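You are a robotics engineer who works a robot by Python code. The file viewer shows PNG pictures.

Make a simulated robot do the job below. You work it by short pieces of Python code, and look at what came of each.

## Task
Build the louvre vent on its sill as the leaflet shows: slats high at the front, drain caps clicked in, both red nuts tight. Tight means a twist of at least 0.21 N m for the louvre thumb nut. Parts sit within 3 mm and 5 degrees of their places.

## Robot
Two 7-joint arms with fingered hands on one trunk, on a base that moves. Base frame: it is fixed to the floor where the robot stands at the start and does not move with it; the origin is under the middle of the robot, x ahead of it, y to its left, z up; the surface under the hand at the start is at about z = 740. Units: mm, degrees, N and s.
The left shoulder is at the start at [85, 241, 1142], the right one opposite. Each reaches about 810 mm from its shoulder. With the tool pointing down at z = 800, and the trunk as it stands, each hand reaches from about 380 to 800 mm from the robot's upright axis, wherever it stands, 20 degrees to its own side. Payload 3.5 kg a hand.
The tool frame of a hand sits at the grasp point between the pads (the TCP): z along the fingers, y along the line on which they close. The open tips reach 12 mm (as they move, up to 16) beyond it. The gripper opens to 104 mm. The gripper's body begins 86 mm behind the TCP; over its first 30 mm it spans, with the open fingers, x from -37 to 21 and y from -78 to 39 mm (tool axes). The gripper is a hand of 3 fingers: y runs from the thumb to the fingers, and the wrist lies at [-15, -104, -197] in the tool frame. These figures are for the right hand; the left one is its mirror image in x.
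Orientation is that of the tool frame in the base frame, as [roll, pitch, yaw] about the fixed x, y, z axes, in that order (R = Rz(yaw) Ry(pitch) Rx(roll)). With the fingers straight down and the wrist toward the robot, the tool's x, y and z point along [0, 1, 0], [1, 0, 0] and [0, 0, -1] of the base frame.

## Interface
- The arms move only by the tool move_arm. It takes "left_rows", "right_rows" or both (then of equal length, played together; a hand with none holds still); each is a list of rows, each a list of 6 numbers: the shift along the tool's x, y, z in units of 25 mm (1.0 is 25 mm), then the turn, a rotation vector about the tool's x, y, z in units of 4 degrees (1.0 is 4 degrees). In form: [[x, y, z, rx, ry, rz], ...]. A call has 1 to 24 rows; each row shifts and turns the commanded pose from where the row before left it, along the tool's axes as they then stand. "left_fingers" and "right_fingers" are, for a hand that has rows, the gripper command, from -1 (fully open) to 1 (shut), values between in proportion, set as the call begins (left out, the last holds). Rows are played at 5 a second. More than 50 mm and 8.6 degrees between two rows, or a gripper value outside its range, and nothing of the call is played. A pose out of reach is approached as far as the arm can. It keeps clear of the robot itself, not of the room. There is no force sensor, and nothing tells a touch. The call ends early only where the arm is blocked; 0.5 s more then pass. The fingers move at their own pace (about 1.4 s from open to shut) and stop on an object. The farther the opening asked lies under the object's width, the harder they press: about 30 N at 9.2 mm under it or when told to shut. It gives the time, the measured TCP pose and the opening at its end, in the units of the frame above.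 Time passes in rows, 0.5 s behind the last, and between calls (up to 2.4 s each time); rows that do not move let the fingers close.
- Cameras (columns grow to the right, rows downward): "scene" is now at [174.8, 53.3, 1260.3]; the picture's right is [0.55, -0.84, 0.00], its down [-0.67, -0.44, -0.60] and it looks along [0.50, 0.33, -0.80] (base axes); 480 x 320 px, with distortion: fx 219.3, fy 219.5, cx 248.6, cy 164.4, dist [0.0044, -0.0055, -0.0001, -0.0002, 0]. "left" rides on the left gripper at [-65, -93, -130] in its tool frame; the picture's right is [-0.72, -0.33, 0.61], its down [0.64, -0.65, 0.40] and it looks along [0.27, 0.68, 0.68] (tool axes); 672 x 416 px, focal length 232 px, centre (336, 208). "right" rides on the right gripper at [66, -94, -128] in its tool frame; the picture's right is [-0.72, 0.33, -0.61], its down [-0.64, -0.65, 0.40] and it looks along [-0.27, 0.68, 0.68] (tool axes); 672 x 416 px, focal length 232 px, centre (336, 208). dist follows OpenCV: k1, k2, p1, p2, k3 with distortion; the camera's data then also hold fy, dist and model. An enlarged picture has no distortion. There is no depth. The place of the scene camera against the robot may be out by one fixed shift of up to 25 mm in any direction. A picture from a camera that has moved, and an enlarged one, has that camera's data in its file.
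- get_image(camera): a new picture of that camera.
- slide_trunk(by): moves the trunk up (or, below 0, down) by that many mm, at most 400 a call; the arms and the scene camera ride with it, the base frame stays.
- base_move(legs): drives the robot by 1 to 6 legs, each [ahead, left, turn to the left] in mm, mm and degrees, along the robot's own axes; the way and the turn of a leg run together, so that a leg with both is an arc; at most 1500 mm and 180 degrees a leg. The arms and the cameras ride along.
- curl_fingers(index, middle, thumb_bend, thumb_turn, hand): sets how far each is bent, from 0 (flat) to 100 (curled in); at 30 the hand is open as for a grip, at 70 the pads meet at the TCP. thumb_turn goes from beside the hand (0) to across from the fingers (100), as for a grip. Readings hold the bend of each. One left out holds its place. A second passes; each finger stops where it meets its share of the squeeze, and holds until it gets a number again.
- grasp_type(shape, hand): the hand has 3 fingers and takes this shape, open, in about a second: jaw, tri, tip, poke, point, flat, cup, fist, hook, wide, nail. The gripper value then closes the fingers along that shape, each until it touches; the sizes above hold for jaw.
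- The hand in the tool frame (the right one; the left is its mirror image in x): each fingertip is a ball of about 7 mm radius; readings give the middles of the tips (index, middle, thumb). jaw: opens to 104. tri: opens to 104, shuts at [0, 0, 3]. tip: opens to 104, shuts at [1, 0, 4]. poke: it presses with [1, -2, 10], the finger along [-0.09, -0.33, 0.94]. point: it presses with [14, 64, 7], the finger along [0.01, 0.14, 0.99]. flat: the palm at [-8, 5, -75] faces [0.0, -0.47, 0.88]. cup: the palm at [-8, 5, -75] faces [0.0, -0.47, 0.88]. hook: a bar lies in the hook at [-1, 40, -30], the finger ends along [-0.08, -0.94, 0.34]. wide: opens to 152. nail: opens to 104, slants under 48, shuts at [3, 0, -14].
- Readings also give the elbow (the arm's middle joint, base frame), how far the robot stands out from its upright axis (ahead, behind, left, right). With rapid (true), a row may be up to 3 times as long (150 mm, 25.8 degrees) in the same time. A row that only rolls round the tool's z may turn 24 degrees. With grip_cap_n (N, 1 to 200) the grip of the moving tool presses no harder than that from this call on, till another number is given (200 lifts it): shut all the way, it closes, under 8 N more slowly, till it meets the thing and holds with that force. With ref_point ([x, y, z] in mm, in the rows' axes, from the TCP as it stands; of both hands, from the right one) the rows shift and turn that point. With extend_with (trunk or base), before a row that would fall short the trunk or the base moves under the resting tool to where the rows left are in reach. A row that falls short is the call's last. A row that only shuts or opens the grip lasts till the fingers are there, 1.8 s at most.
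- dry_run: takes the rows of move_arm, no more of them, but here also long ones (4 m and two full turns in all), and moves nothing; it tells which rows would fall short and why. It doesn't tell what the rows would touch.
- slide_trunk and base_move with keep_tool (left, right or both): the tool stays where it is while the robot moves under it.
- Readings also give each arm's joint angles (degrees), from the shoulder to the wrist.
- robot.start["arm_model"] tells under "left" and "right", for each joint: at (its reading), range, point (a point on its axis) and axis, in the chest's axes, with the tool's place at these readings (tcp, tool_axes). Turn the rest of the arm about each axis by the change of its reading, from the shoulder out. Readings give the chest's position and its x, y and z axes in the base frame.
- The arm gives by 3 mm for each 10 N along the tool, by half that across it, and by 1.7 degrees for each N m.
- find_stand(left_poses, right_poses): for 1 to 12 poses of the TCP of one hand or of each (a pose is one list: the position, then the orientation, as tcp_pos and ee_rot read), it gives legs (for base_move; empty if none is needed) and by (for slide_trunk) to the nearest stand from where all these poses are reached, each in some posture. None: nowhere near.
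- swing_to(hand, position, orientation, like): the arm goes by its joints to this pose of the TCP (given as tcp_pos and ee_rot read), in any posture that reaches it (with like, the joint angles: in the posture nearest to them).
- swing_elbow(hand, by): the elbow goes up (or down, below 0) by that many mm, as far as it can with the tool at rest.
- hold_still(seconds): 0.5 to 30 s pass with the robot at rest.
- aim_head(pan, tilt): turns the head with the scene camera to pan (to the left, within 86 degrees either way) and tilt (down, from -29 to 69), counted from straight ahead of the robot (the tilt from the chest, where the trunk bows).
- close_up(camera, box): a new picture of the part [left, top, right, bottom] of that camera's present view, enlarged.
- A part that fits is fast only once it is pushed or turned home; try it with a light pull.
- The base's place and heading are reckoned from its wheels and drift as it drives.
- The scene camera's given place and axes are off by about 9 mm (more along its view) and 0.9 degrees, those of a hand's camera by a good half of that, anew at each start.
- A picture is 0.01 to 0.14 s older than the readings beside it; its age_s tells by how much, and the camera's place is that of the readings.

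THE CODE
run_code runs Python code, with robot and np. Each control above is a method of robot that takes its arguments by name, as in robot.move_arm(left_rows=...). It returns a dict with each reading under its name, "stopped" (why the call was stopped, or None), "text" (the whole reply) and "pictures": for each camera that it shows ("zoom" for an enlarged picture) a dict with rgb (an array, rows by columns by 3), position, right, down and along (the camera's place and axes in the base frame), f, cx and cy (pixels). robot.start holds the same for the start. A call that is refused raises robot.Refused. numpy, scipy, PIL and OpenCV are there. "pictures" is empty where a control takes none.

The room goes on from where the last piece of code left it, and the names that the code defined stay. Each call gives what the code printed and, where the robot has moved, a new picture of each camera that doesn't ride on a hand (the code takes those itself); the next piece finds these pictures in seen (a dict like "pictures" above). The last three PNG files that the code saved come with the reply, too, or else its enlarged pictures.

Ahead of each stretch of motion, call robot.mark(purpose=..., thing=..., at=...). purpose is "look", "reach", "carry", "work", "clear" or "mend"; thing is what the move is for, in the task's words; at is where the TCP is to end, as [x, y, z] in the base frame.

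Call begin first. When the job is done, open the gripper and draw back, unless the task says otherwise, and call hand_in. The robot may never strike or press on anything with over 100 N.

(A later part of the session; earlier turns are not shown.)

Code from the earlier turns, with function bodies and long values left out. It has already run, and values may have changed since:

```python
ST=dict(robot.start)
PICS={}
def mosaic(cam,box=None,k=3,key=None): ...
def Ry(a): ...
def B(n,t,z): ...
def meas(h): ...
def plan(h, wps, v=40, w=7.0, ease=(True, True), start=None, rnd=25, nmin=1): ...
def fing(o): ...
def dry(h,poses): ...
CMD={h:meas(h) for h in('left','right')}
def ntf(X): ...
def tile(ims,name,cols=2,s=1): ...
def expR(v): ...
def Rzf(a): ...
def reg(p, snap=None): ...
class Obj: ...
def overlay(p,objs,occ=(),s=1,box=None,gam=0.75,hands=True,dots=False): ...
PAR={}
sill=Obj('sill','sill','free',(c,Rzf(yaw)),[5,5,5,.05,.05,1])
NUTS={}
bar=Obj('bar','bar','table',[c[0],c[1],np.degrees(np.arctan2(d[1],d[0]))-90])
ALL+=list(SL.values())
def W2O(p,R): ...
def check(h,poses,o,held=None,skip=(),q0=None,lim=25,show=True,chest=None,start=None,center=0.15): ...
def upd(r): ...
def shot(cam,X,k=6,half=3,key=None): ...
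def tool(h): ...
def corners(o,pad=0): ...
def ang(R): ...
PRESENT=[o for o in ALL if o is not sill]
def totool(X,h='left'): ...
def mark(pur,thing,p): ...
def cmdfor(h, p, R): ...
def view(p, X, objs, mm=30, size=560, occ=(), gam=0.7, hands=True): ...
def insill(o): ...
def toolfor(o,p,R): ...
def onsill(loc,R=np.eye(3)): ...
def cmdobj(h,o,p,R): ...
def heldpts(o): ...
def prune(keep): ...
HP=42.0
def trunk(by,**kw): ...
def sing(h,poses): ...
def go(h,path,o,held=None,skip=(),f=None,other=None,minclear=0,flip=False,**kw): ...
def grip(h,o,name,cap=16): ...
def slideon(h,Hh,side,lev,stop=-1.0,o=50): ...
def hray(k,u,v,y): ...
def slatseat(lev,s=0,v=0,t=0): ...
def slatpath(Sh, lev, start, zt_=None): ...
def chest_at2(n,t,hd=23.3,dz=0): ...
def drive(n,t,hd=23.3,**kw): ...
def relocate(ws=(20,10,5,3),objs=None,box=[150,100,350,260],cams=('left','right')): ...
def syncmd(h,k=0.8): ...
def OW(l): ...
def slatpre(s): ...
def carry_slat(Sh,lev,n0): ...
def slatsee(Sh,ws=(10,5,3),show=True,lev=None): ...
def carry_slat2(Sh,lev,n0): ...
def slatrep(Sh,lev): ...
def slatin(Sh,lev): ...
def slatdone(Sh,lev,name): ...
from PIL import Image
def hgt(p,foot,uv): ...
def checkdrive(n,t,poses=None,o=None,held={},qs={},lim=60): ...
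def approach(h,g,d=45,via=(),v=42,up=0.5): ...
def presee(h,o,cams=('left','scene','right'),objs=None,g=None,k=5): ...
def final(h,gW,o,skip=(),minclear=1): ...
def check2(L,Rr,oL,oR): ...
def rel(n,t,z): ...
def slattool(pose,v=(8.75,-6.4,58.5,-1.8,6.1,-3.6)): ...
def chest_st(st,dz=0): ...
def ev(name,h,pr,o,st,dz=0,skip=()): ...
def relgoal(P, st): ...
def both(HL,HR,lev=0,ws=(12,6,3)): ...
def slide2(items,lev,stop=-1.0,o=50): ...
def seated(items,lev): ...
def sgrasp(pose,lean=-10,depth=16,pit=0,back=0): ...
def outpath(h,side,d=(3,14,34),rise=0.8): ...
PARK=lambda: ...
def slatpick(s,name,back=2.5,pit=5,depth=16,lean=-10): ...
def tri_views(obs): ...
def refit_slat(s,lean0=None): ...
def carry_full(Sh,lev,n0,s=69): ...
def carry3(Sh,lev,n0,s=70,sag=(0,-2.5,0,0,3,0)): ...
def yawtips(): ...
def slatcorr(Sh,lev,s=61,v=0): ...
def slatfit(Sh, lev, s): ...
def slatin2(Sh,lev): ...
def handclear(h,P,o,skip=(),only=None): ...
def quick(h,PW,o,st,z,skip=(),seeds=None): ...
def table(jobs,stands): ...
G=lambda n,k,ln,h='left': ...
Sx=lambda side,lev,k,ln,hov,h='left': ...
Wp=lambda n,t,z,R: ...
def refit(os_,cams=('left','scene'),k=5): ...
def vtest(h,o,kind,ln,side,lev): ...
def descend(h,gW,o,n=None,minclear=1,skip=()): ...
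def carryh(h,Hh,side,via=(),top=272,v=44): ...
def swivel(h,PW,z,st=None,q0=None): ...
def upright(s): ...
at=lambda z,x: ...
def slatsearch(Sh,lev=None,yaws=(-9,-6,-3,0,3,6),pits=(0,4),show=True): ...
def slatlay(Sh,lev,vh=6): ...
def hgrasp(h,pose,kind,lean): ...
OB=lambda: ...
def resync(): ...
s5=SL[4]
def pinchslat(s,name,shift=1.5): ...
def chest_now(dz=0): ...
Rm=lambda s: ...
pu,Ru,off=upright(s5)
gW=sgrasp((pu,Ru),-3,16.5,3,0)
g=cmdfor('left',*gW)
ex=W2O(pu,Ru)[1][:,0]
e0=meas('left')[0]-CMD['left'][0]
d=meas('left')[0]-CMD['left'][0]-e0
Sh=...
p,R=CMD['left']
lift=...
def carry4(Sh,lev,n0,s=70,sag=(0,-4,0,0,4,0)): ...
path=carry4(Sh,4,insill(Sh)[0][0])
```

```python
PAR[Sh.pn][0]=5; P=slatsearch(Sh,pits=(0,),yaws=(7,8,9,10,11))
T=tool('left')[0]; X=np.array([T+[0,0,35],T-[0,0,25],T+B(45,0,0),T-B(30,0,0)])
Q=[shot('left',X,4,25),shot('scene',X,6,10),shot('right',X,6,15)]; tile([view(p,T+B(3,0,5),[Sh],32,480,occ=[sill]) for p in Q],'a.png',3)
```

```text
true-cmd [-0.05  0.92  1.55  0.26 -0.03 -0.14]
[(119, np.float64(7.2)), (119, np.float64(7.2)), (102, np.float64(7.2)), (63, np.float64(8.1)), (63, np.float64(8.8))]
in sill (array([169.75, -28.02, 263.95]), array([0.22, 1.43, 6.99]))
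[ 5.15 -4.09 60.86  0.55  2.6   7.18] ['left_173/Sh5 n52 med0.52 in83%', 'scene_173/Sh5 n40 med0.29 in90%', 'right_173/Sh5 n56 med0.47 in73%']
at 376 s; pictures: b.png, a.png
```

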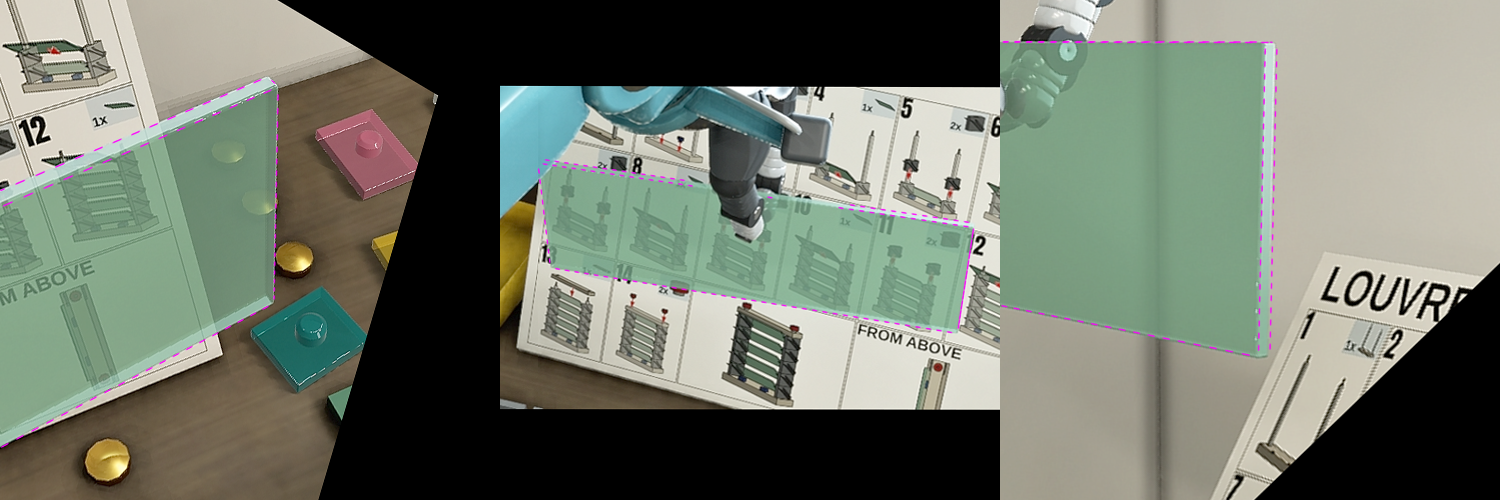

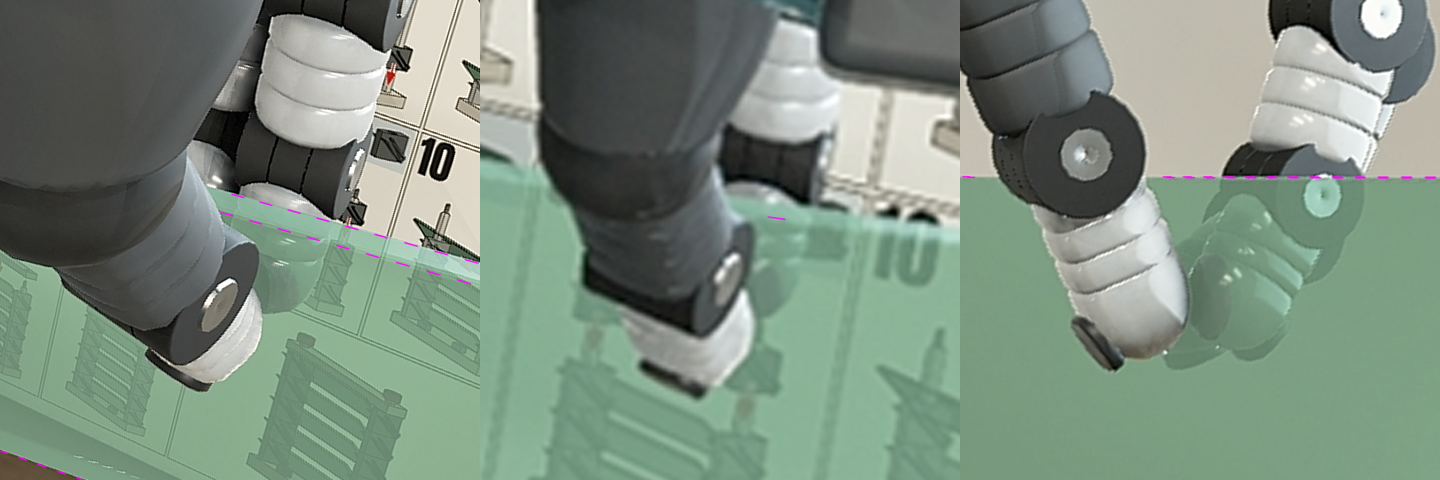

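```python
path=carry4(Sh,4,insill(Sh)[0][0],s=72,sag=(-.5,-3,0,0,3,-3)); go('left',path,4,heldpts(Sh),minclear=8); print(ST['left_fingertips'],yawtips())
P=slatsearch(Sh,4,yaws=(-4,-2,0,2,4,6,8,10),pits=(3,))
```

```text
left 15 rows; ikerr 0.1; margin 11 (j4 row 7); q [-29, -3, 10, 107, -34, 28, 35] elb [-220, 333, 1115]; L5 15(held,14), R5 17(held,14), postR 19(held,7), postL 20(held,7), L5_rib 21(held,14)
left read-cmd [-1.4 -1.1  1.9] [0.27 0.03 0.16] open 0.1 elb [-221.  334. 1115.] q [-30, -3, 10, 108, -35, 28, 34]
[[-6.9, 5.8, 3.1], [11.6, 6.9, 3.4], [2.1, -5.5, 1.7]] -3.402769771061758
true-cmd [ 0.26 -0.08  1.47  0.4   0.05  0.22]
[(55, np.float64(-3.8)), (31, np.float64(-2.9)), (25, np.float64(-1.5)), (25, np.float64(9.2)), (20, np.float64(-0.2)), (17, np.float64(1.6)), (16, np.float64(4.8)), (13, np.float64(8.3))]
in sill (array([-40.23,   0.99, 216.72]), array([ 10.65, -50.48, -12.91]))
in hand [ 5.15 -9.91 60.31 -0.05  9.45 -3.81] vs seat (v,t,s) [-0.4  1.  72.9] [ 0.35  3.75 -8.19] lead corners [array([ 16.2, 115.8,  73. ]), array([ -16.9, -113.8,   72.7])] ['left_174/Sh5 n48 med0.80 in58%', 'scene_174/Sh5 n34 med0.67 in82%', 'right_174/Sh5 n7 med1.02 in43%']
at 379 s; pictures: scene, b.png
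```

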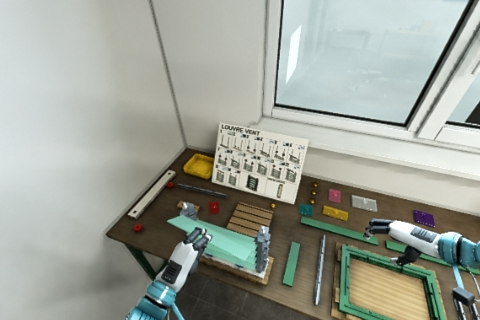

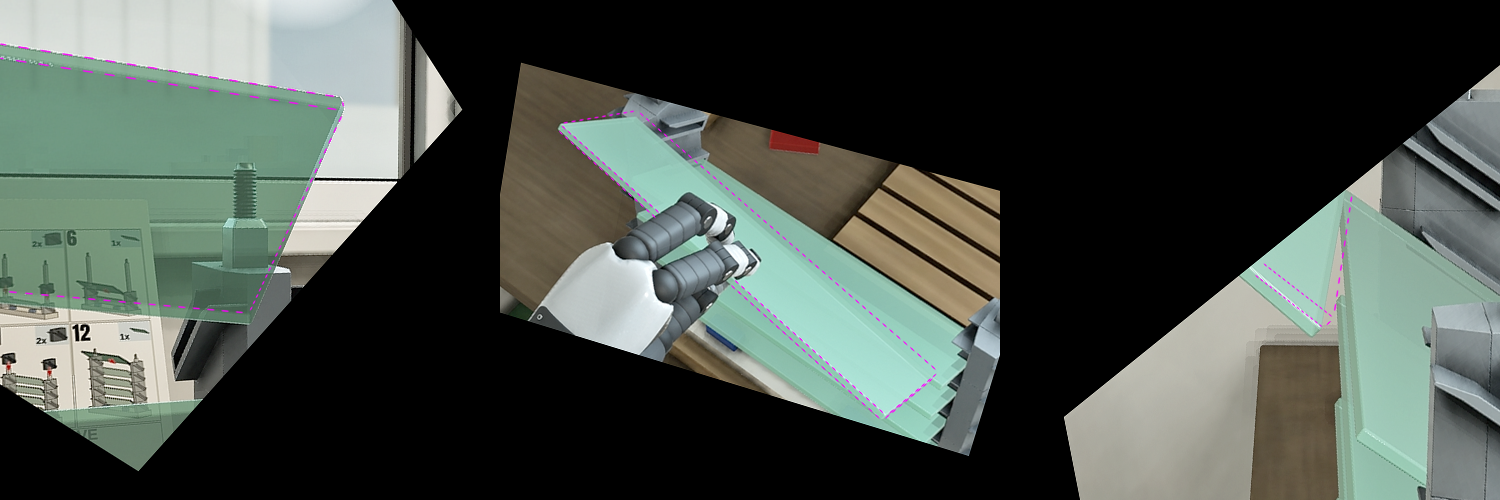

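```python
P=slatsearch(Sh,4,yaws=(-5,-3.8,-2.5),pits=(2,4,6))
T=tool('left')[0]; X=np.array([T+[0,0,35],T-[0,0,35],T+B(45,0,0),T-B(30,0,0)])
Q=[shot('left',X,4,25),shot('scene',X,6,10)]; tile([view(p,T+B(3,0,5),[Sh],32,480,occ=[sill]) for p in Q],'a.png',3)
```

```text
true-cmd [ 0.24 -0.26  1.51  0.42  0.04  0.28]
[(79, np.float64(-3.8)), (77, np.float64(-3.8)), (75, np.float64(-3.9)), (75, np.float64(-3.6)), (69, np.float64(-3.8)), (67, np.float64(-3.8)), (54, np.float64(-3.2)), (49, np.float64(-4.4)), (37, np.float64(-3.0))]
in sill (array([-42.79,   1.43, 214.05]), array([  9.98, -47.85, -12.17]))
in hand [  5.39 -13.5   59.36  -0.13  12.13  -3.82] vs seat (v,t,s) [-4.   1.4 73.4] [ 0.43  6.43 -8.18] lead corners [array([ 12.5, 116.3,  73.4]), array([ -20.5, -113.4,   73.5])] ['left_174/Sh5 n52 med0.74 in69%', 'scene_174/Sh5 n42 med0.14 in79%', 'right_174/Sh5 n13 med0.37 in77%']
at 379 s; pictures: b.png, a.png
```

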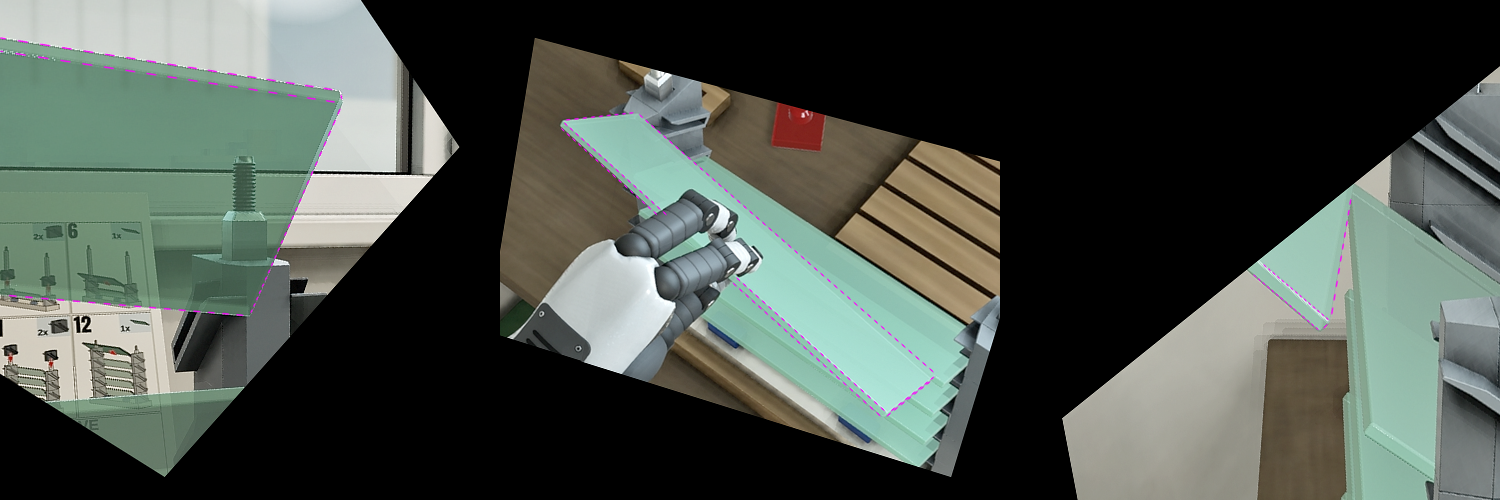

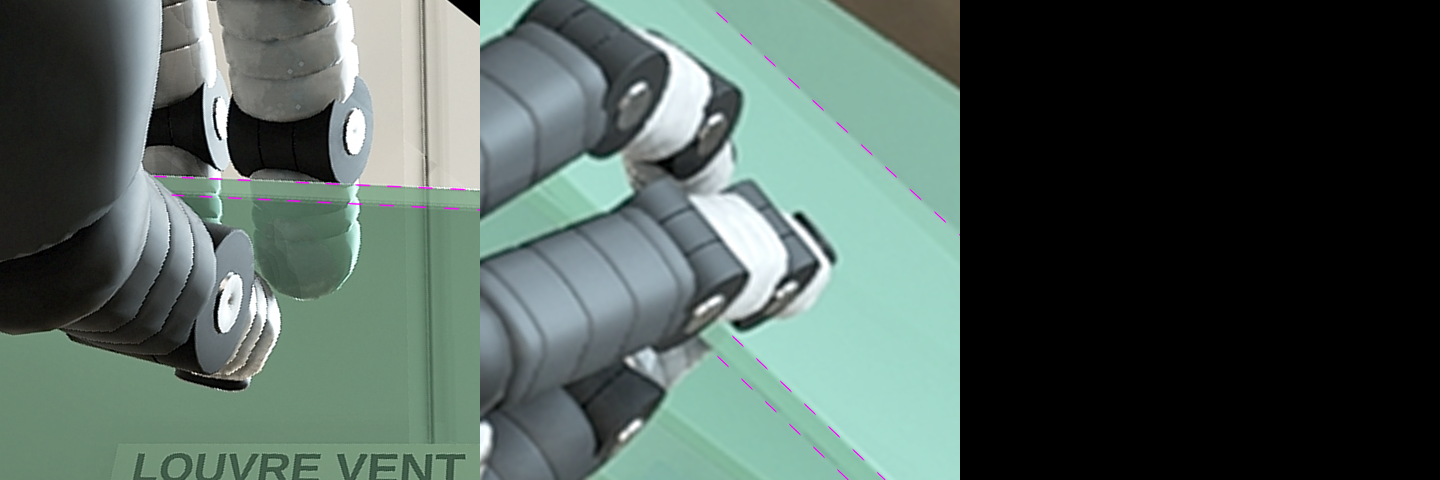

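```python
P0=W2O(*toolfor(Sh,*slatseat(4,0))); check('left',plan('left',[W2O(*toolfor(Sh,*slatseat(4,50))),P0],v=15),4,lim=30)
g=cmdobj('left',Sh,*slatseat(4,65,7)); path=plan('left',[g],v=6,w=3,nmin=3); go('left',path,4,heldpts(Sh),minclear=1); print(ST['left_fingertips'],yawtips())
P=slatsearch(Sh,4,yaws=(-6,-4,-2,0,2,4),pits=(-2,1))
```

```text
left 7 rows; ikerr 0.0; margin 19 (j2 row 1); q [-15, 6, -4, 82, 11, 40, -1] elb [-145, 375, 1093]; S4 11(thumb,6)
left 6 rows; ikerr 0.0; margin 21 (j2 row 0); q [-27, 3, 1, 100, 2, 35, 6] elb [-207, 360, 1110]; L5 6(held,5), R5 8(held,5), L5_rib 16(held,5), R5_rib 17(held,3), postL 23(held,5), postR 24(held,5)
left read-cmd [-0.3 -0.6  1.5] [ 0.57 -0.09 -0.09] open 0.1 elb [-197.  407. 1118.] q [-26, 13, -8, 100, 25, 37, -12]
[[-6.5, 8.0, 4.5], [12.1, 5.6, 3.5], [-0.4, -5.7, 2.0]] 7.352379359892361
true-cmd [-0.03  0.17  1.26  0.67 -0.13  0.04]
[(80, np.float64(-0.3)), (69, np.float64(-0.7)), (60, np.float64(-0.8)), (60, np.float64(-0.6)), (46, np.float64(0.0)), (40, np.float64(1.1)), (34, np.float64(-1.9)), (30, np.float64(-2.5)), (22, np.float64(2.6)), (21, np.float64(3.5)), (19, np.float64(-5.3)), (19, np.float64(-5.7))]
in sill (array([-26.6 ,  -0.2 , 220.77]), array([ -4.91, -58.01,   6.15]))
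in hand [  4.68 -10.22  61.16   0.52   9.29  -0.29] vs seat (v,t,s) [10.8 -0.2 64. ] [ 0.22 -3.15  3.26] lead corners [array([  4.2, 115.6,  64.3]), array([  17.4, -116. ,   63.8])] ['left_175/Sh5 n53 med0.38 in91%', 'scene_175/Sh5 n42 med0.84 in55%', 'right_175/Sh5 n14 med0.70 in57%']
at 382 s; pictures: scene, b.png
```

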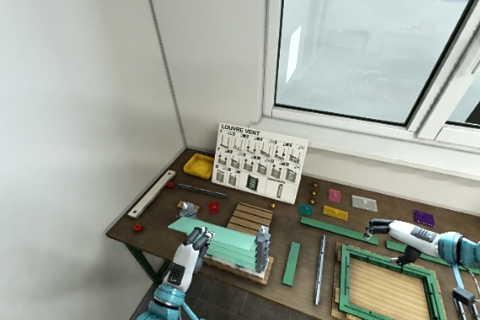

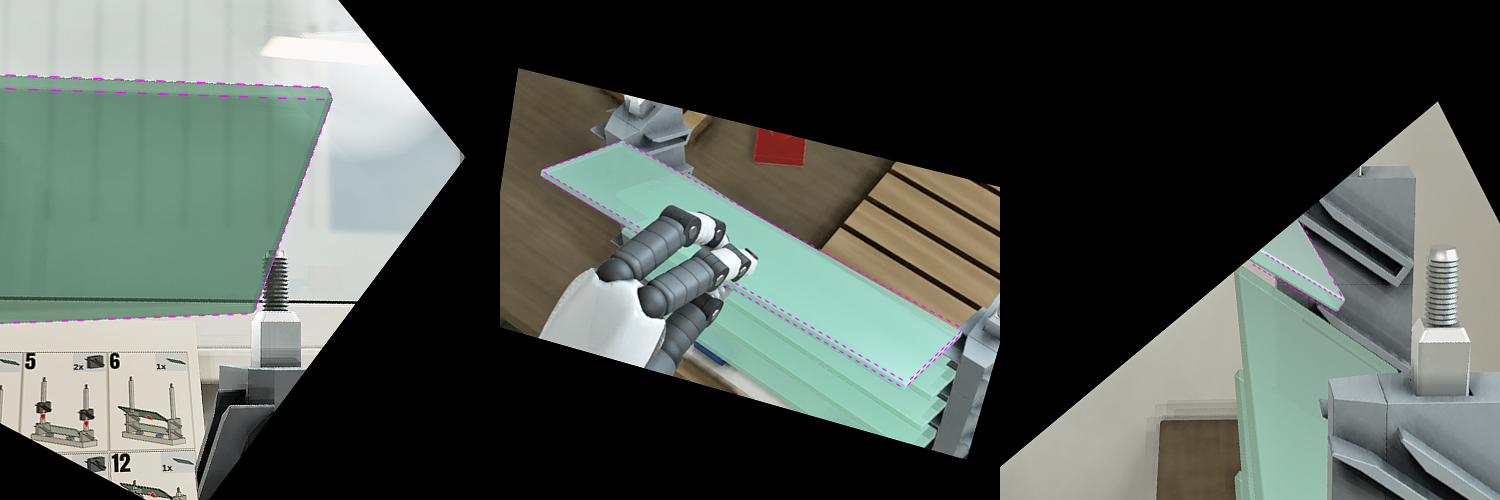

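```python
slatlay(Sh,4,vh=8); P=slatfit(Sh,4,47)
```

```text
left 7 rows; ikerr 0.0; margin 38 (j2 row 0); q [-23, 23, -17, 98, 41, 39, -24] elb [-179, 452, 1120]; postR 11(held,3), postL 12(held,3)
left read-cmd [-1.8  1.5  2.3] [ 0.4  -0.09  0.04] open 0.0 elb [-190.  418. 1113.] q [-25, 15, -8, 98, 24, 34, -12]
[[-6.8, 7.2, 3.9], [11.1, 5.2, 3.0], [-2.1, -7.5, 3.0]] 6.375320974808497
true-cmd [-0.74  0.92  2.28  0.43 -0.    0.11]
in hand [  4.96 -10.54  61.21   0.37  11.63   0.51] in sill (array([-20.57,   1.24, 201.04]), array([ -1.49, -52.41,   1.57])) ['left_176/Sh5 n27 med1.44 in37%', 'scene_176/Sh5 n27 med1.31 in44%', 'right_176/Sh5 n6 med1.01 in50%']
vs seat (v,t,s) [-1.9  1.2 47.8] [-0.22  2.58  0.97] lead corners v [array([ -3.9, 117.2,  47.4]), array([   0. , -114.7,   48.2])]
at 384 s; pictures: scene, b.png
```

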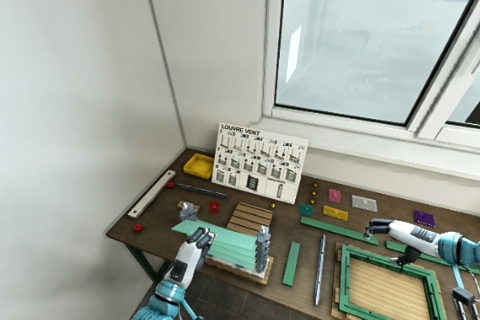

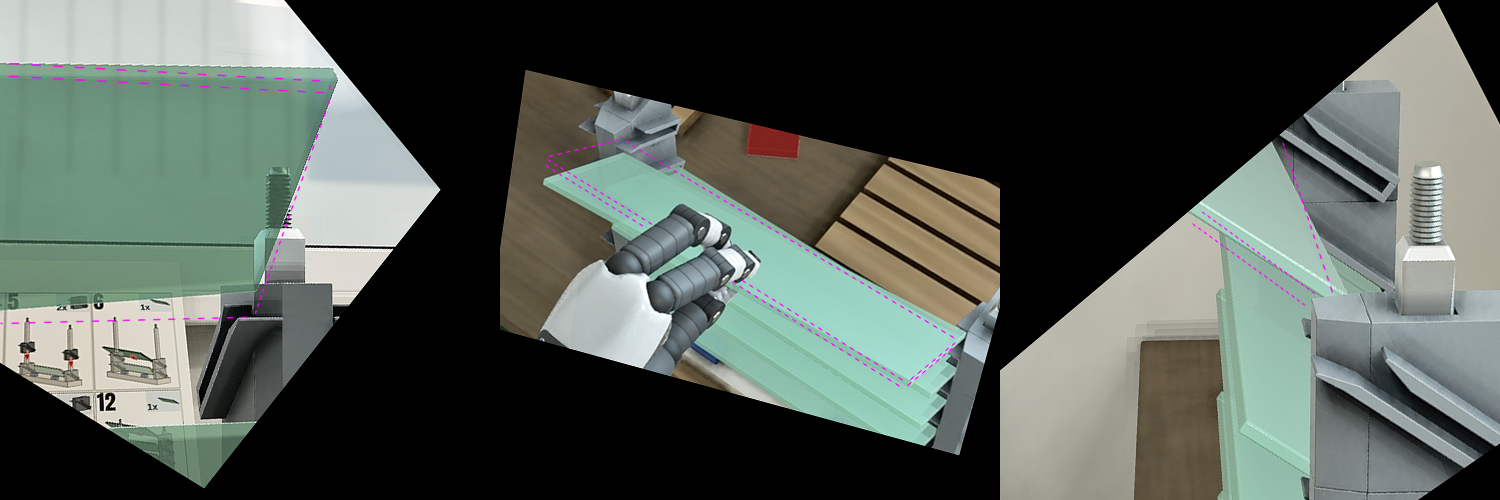

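```python
PAR[Sh.pn]=np.array([4.7,-10.2,61.2,.5,9.3,3.]); P=slatsearch(Sh,4,yaws=(2,3.5,5,6.5,8),pits=(-3,0))
l=slatseat(4,47)[0]+slatseat(4)[1]@[0,112,5]; r=slatseat(4,47)[0]+slatseat(4)[1]@[0,-112,5]; ims=[]
for c in(l,r):
    X=np.array([c+[0,0,30],c-[0,0,30],c+B(0,30,0),c-B(0,30,0)]); ims+=[view(shot(cam,X,6,8),c,[Sh],35,480,occ=[sill]) for cam in('scene','right','left')]
tile(ims,'a.png',3)
```

```text
true-cmd [-0.42  0.75  2.24  0.44  0.03  0.23]
[(84, np.float64(4.3)), (75, np.float64(4.5)), (66, np.float64(4.9)), (60, np.float64(3.1)), (57, np.float64(2.3)), (32, np.float64(6.2)), (29, np.float64(5.7)), (24, np.float64(6.6)), (20, np.float64(7.1)), (19, np.float64(7.0))]
in sill (array([-20.78,  -1.02, 201.43]), array([ -7.38, -55.7 ,   8.48]))
in hand [  2.82 -10.32  60.75   0.36   8.     4.26] vs seat (v,t,s) [-1.7 -1.  48.2] [-0.39 -1.01  4.76] lead corners [array([-11.4, 114.6,  47.3]), array([   7.9, -116.6,   49. ])] ['left_176/Sh5 n53 med0.58 in74%', 'scene_176/Sh5 n46 med0.64 in72%', 'right_176/Sh5 n13 med0.36 in77%']
at 384 s; pictures: b.png, a.png
```

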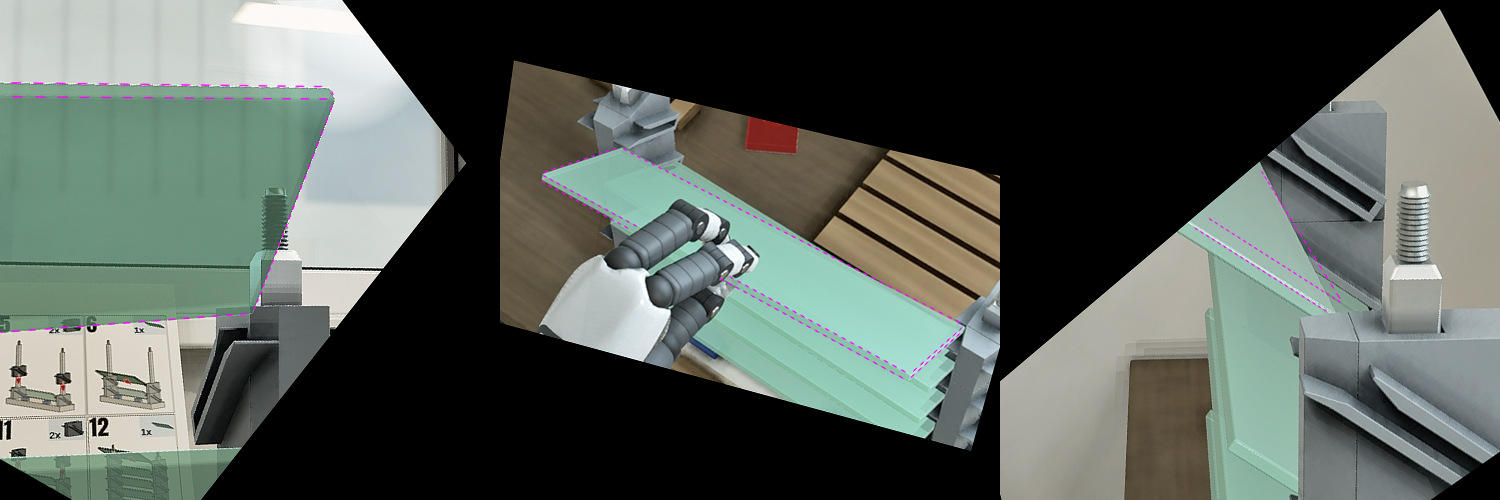

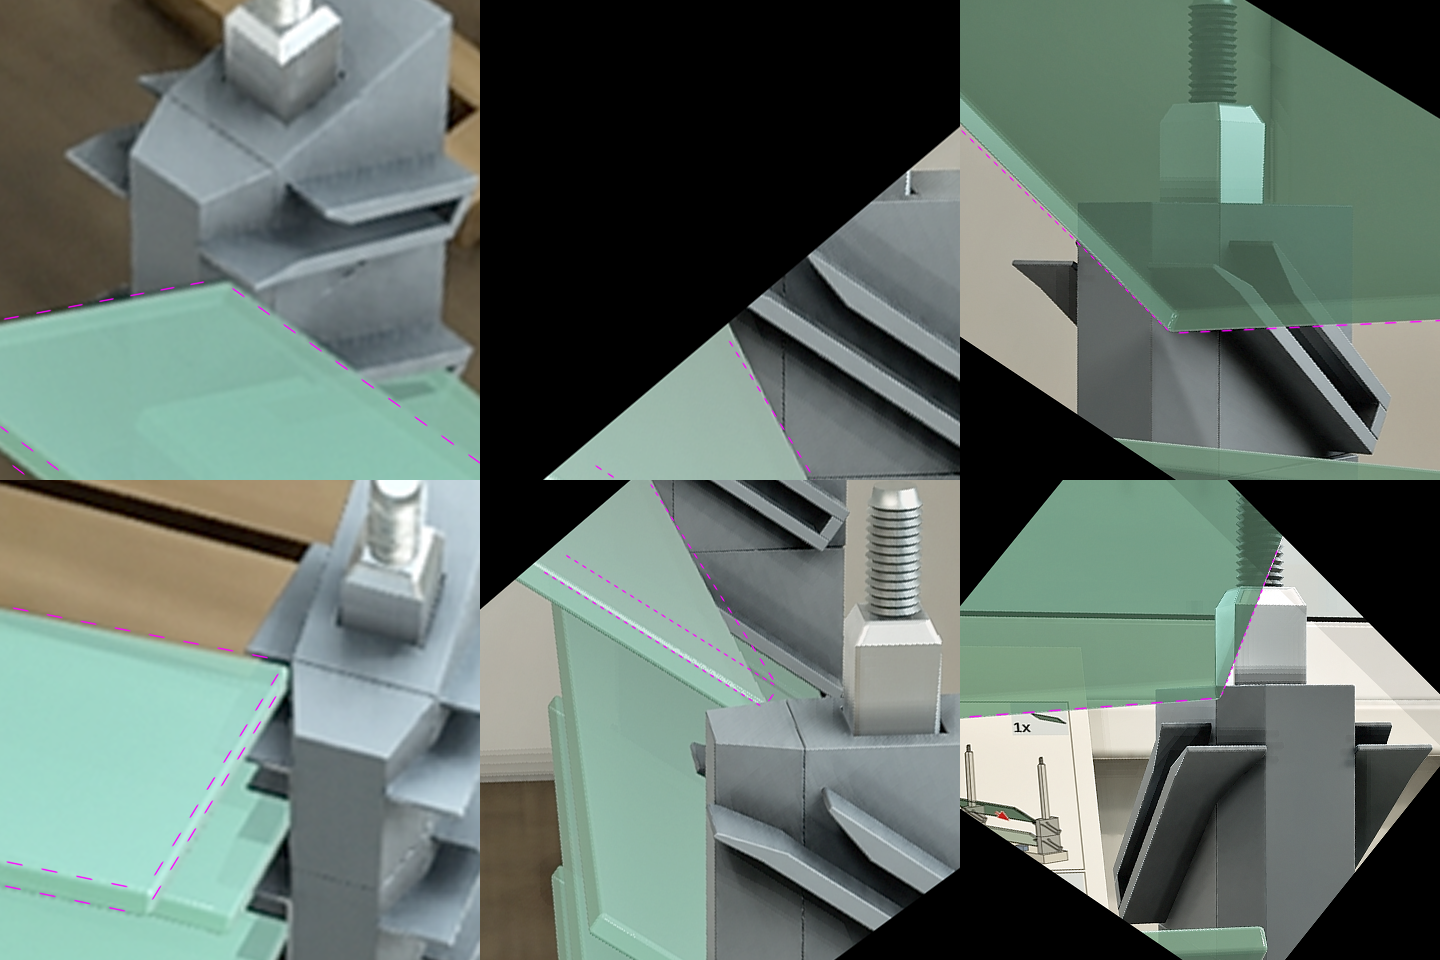

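```python
Rs=W2O(np.zeros(3),slatseat(4)[1])[1]; cur=(Sh.pose()[0]-slatseat(4)[0])@slatseat(4)[1]; p,R=CMD['left']
at=lambda v,t,s:(p+Rs@(np.array([v,t,s])-cur),R)
path=[at(-2,-.5,52),at(-2,0,60),at(3,.5,63),at(12,1,62),at(17,1,57),at(17,1,50.5),at(14,1,49.5),at(9,1,49.5),at(4.5,1,49.3),at(1,1,48.7),at(-1.8,1,47.8)]
mark('mend','glass slat',path[-1][0]); go('left',path,4,skip=('L5','R5')); print(ST['left_fingertips'],yawtips())
P=slatsearch(Sh,4,yaws=(-2,-.5,1,2.5,4),pits=(-1,2))
```

```text
left 11 rows; ikerr 0.0; margin 39 (j2 row 0); q [-22, 26, -20, 98, 47, 41, -27] elb [-172, 467, 1124]; 
left read-cmd [1.1 0.7 2.7] [0.46 0.03 0.04] open 0.0 elb [-192.  417. 1112.] q [-24, 15, -8, 98, 24, 34, -12]
[[-7.2, 6.2, 3.8], [11.4, 5.9, 4.0], [-1.1, -7.1, 4.0]] 0.9240453527727056
true-cmd [0.69 0.38 3.02 0.63 0.07 0.15]
[(98, np.float64(1.6)), (97, np.float64(1.6)), (91, np.float64(1.7)), (61, np.float64(0.8)), (60, np.float64(0.5)), (60, np.float64(3.1)), (57, np.float64(0.5)), (46, np.float64(-0.1)), (43, np.float64(-0.9)), (37, np.float64(1.8))]
in sill (array([-18.52,   2.53, 204.22]), array([ -1.54, -58.49,   3.75]))
in hand [ 5.06 -7.81 60.72  2.09  5.54  1.54] vs seat (v,t,s) [ 1.8  2.5 47.9] [ 1.6  -3.51  2.01] lead corners [array([ -2.3, 118.4,  51. ]), array([   6. , -113.4,   44.8])] ['left_177/Sh5 n53 med0.47 in85%', 'scene_177/Sh5 n46 med0.42 in80%', 'right_177/Sh5 n20 med0.34 in90%']
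at 387 s; pictures: scene, b.png
```

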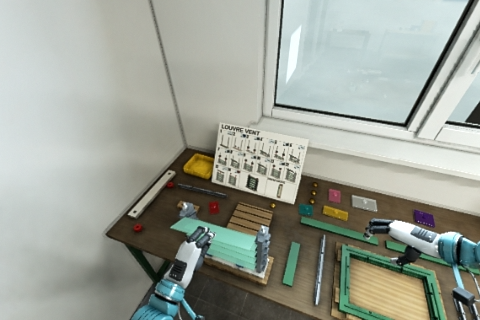

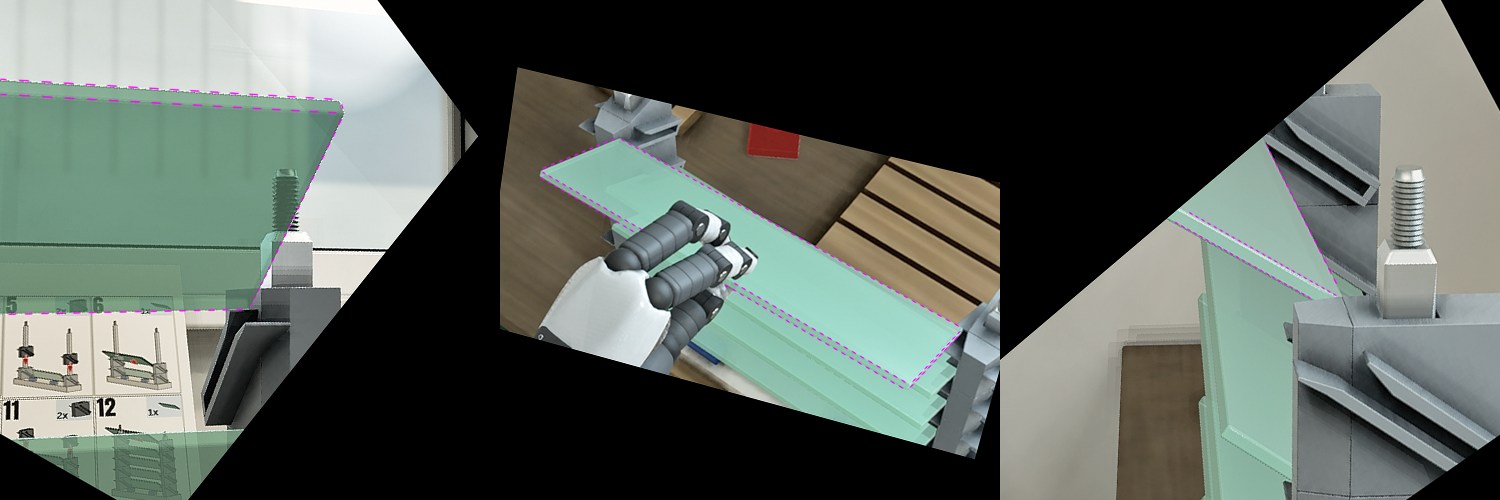

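```python
def cornerviews():
    ims=[]
    for c in(l,r):
        X=np.array([c+[0,0,25],c-[0,0,25],c+B(0,25,0),c-B(0,25,0)]); ims+=[view(shot(cam,X,6,8),c,[],24,480) for cam in('scene','right','left')]
    tile(ims,'a.png',3)
l=slatseat(4,47)[0]+slatseat(4)[1]@[0,112,5]; r=slatseat(4,47)[0]+slatseat(4)[1]@[0,-112,5]; cornerviews()
```

```text
at 387 s; pictures: a.png
```

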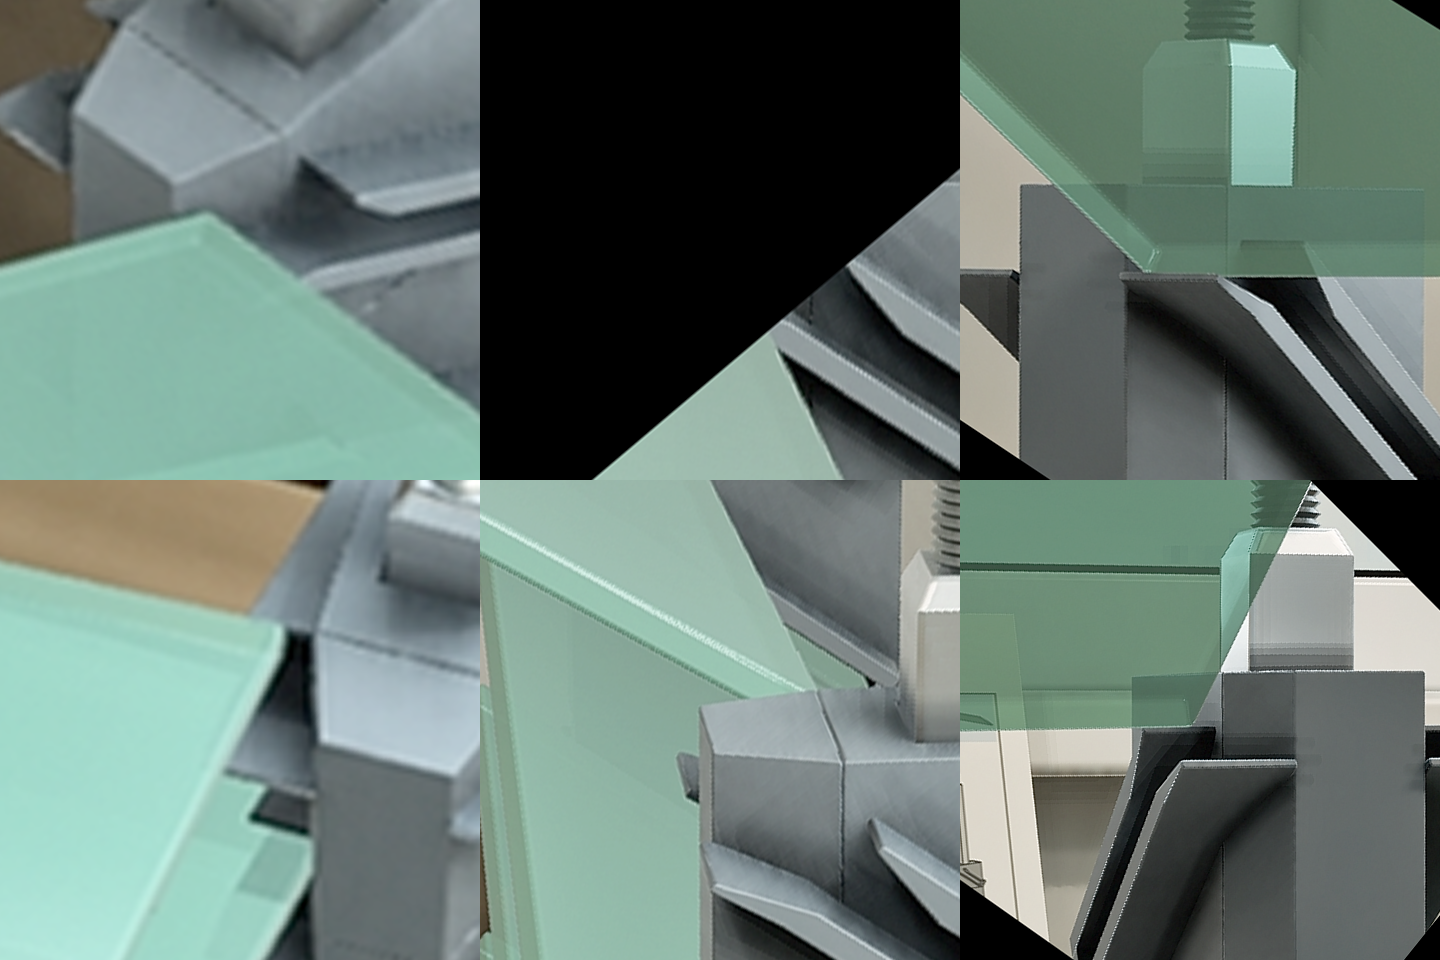

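```python
ps_,Rs_=slatseat(4); p0,R0_=Sh.pose()
def slatmove(v,t,s,rot):
    Rn=Rs_@expR(np.array(rot,float))@Rs_.T@R0_; return cmdobj('left',Sh,ps_+Rs_@np.array([v,t,s]),Rn)
path=[slatmove(1.8,1.8,48.8,[-.8,0,0]),slatmove(1.5,.8,49.6,[-1.7,0,-.2]),slatmove(.8,.4,49.6,[-1.9,0,-.8]),slatmove(-.2,.3,48.6,[-1.8,0,-1.4]),slatmove(-.6,.3,47.8,[-1.6,0,-1.6])]
go('left',path,4,skip=('L5','R5')); print(ST['left_fingertips'],yawtips())
P=slatsearch(Sh,4,yaws=(-1.5,0,1.5,3),pits=(-1,2)); cornerviews()
```

```text
left 5 rows; ikerr 0.0; margin 40 (j2 row 0); q [-23, 23, -15, 97, 36, 38, -18] elb [-180, 454, 1121]; 
left read-cmd [-0.6  0.6  1.8] [ 0.28 -0.07 -0.13] open 0.0 elb [-188.  435. 1116.] q [-24, 18, -9, 97, 24, 35, -9]
[[-7.2, 6.2, 3.8], [11.4, 5.9, 4.0], [-1.1, -7.1, 4.0]] 0.9240453527727056
true-cmd [-0.47  1.14  2.76  0.3  -0.16 -0.05]
[(99, np.float64(1.2)), (98, np.float64(1.3)), (96, np.float64(1.3)), (93, np.float64(1.3)), (65, np.float64(0.9)), (51, np.float64(0.1)), (49, np.float64(2.1)), (35, np.float64(-0.7))]
in sill (array([-19.81,   0.67, 202.02]), array([ -1.16, -58.59,   0.81]))
in hand [ 4.73 -7.43 61.42  2.02  5.52  1.29] vs seat (v,t,s) [-0.7  0.7 47.7] [-0.48 -3.59  0.41] lead corners [array([ -1.5, 116.7,  46.7]), array([   0.1, -115.3,   48.7])] ['left_178/Sh5 n52 med0.54 in85%', 'scene_178/Sh5 n44 med0.26 in70%', 'right_178/Sh5 n18 med0.42 in100%']
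at 388 s; pictures: scene, b.png, a.png
```

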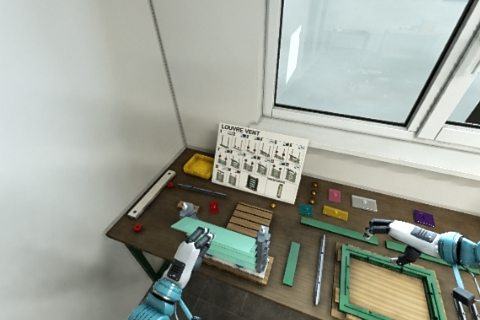

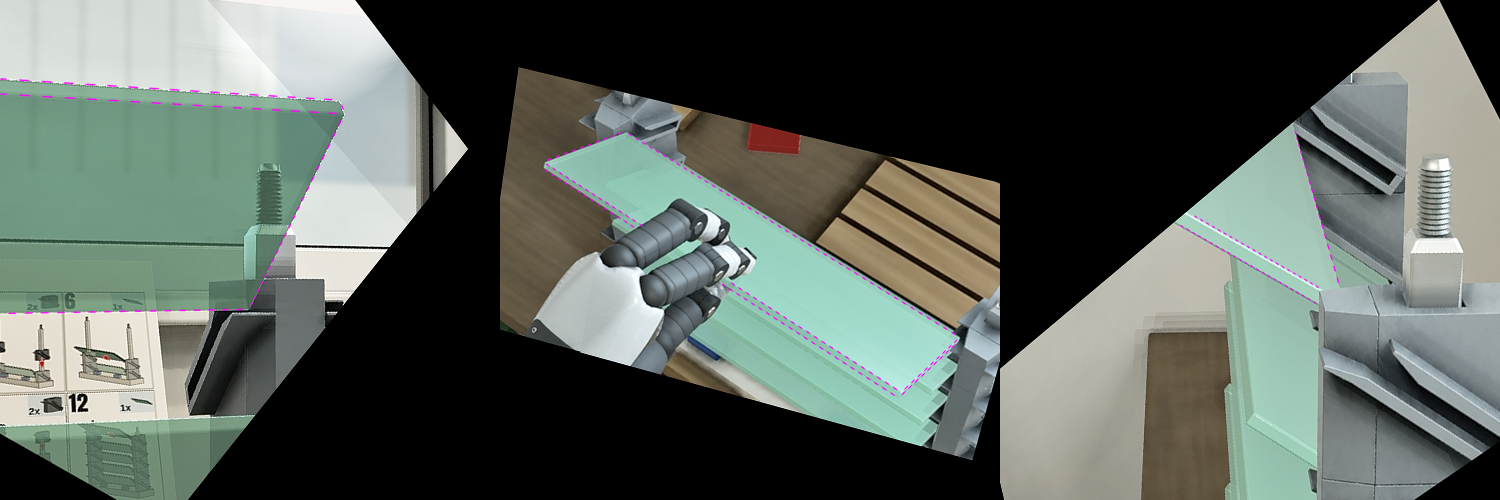

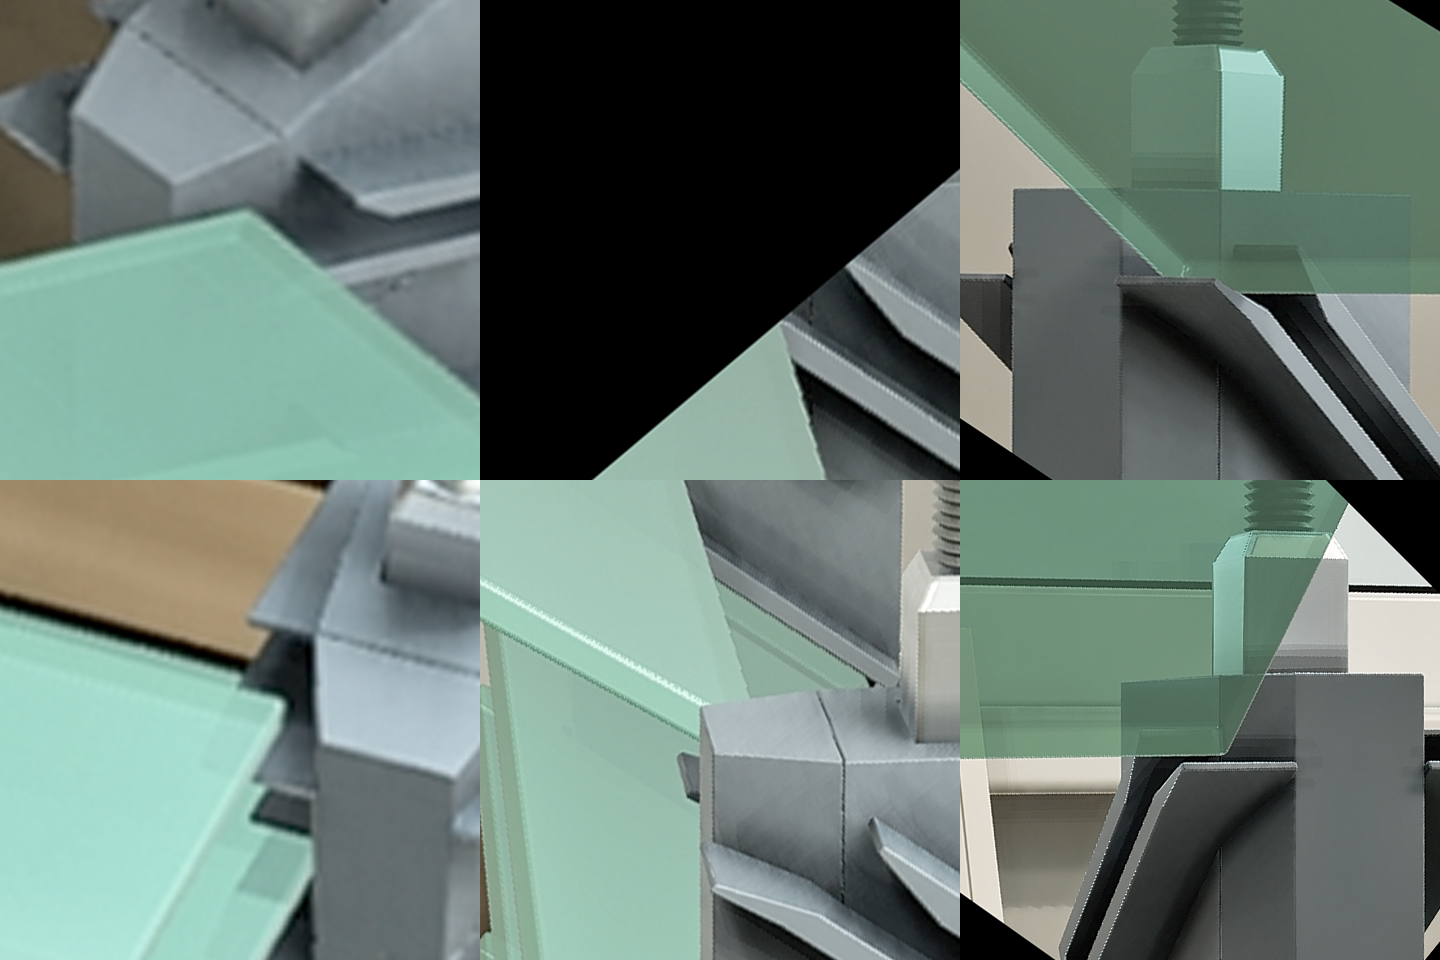

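```python
mark('carry','glass slat',W2O(*toolfor(Sh,*slatseat(4)))[0]); slatin2(Sh,4); P=slatsearch(Sh,4,yaws=(0,1.3,2.5),pits=(0,2))
```

```text
left 9 rows; ikerr 0.0; margin 41 (j2 row 0); q [-14, 23, -19, 89, 42, 34, -21] elb [-138, 453, 1110]; S4 11(thumb,8)
left read-cmd [-0.3  1.1  1.9] [ 0.28 -0.1   0.1 ] open 0.0 elb [-176.  426. 1112.] q [-22, 16, -9, 97, 25, 28, -11]
left read-cmd [-0.3  0.8  3.4] [ 0.28 -0.1   0.1 ] open 0.0 elb [-150.  423. 1102.] q [-16, 16, -10, 90, 24, 30, -10]
true-cmd [-0.67  0.07  3.1   0.42 -0.12  0.3 ]
[(74, np.float64(1.3)), (73, np.float64(1.3)), (69, np.float64(1.2)), (60, np.float64(1.6)), (58, np.float64(1.6)), (57, np.float64(0.8))]
in sill (array([ 19.7 ,  -0.56, 175.33]), array([ -0.13, -55.33,   0.14]))
in hand [ 4.67 -7.26 61.32  1.65  5.2   1.27] vs seat (v,t,s) [ 0.1 -0.6  0. ] [-0.01 -0.33  0.08] lead corners [array([ -0.1, 115.4,   0. ]), array([   0.3, -116.6,    0.1])] ['left_180/Sh5 n47 med0.47 in60%', 'scene_180/Sh5 n36 med0.39 in86%', 'right_180/Sh5 n16 med0.40 in94%']
at 390 s; pictures: scene, b.png
```

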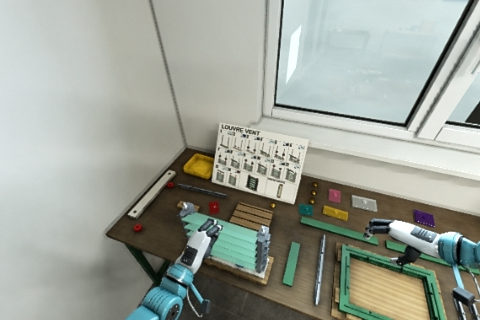

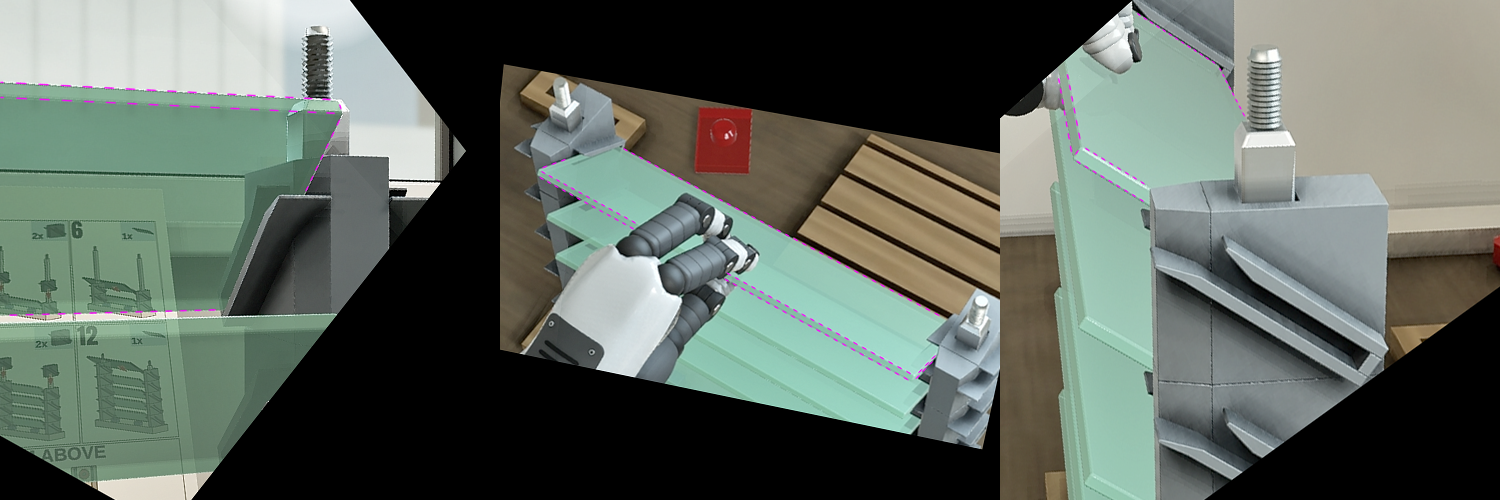

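```python
S5=Obj('S5','slat','on',(np.array([0,0,21+HP*4])+Ry(-55)@[0,0,-24],Ry(-55)),[1,1,1,.5,1,.5],ref='sill'); ALL.append(S5); PRESENT.append(S5)
for k in('B_s6','B_s','D_s'): print(k,PICS[k]['rgb'].shape)
pr=reg(mosaic('right',None,2)); Image.fromarray(pr['rgb']).save('c.png')
Image.fromarray(PICS['B_s6']['rgb']).save('a.png')
pb=shot('scene',np.vstack([corners(bar),corners(NUTS[0] if isinstance(NUTS,list) else list(NUTS.values())[0])]),6,12); print(pb['rgb'].shape); Image.fromarray(overlay(pb,[bar]+[o for o in ALL if o.geo=='nut'],s=2,hands=False)).save('b.png')
print(ntf(bar.pose()[0]),ang(bar.pose()[1]),ntf(corners(bar)))
```

```text
B_s6 (960, 1440, 3)
B_s (960, 1440, 3)
D_s (900, 1260, 3)
(516, 480, 3)
[525.2 802.2 739.7] [  0.     0.   -90.72] [[375.5 824.1 739.7]
 [375.  784.  739.7]
 [674.9 780.3 739.7]
 [675.4 820.3 739.7]
 [375.5 824.1 755.3]
 [375.  784.  755.3]
 [674.9 780.3 755.3]
 [675.4 820.3 755.3]]
at 390 s; pictures: c.png, a.png, b.png
```

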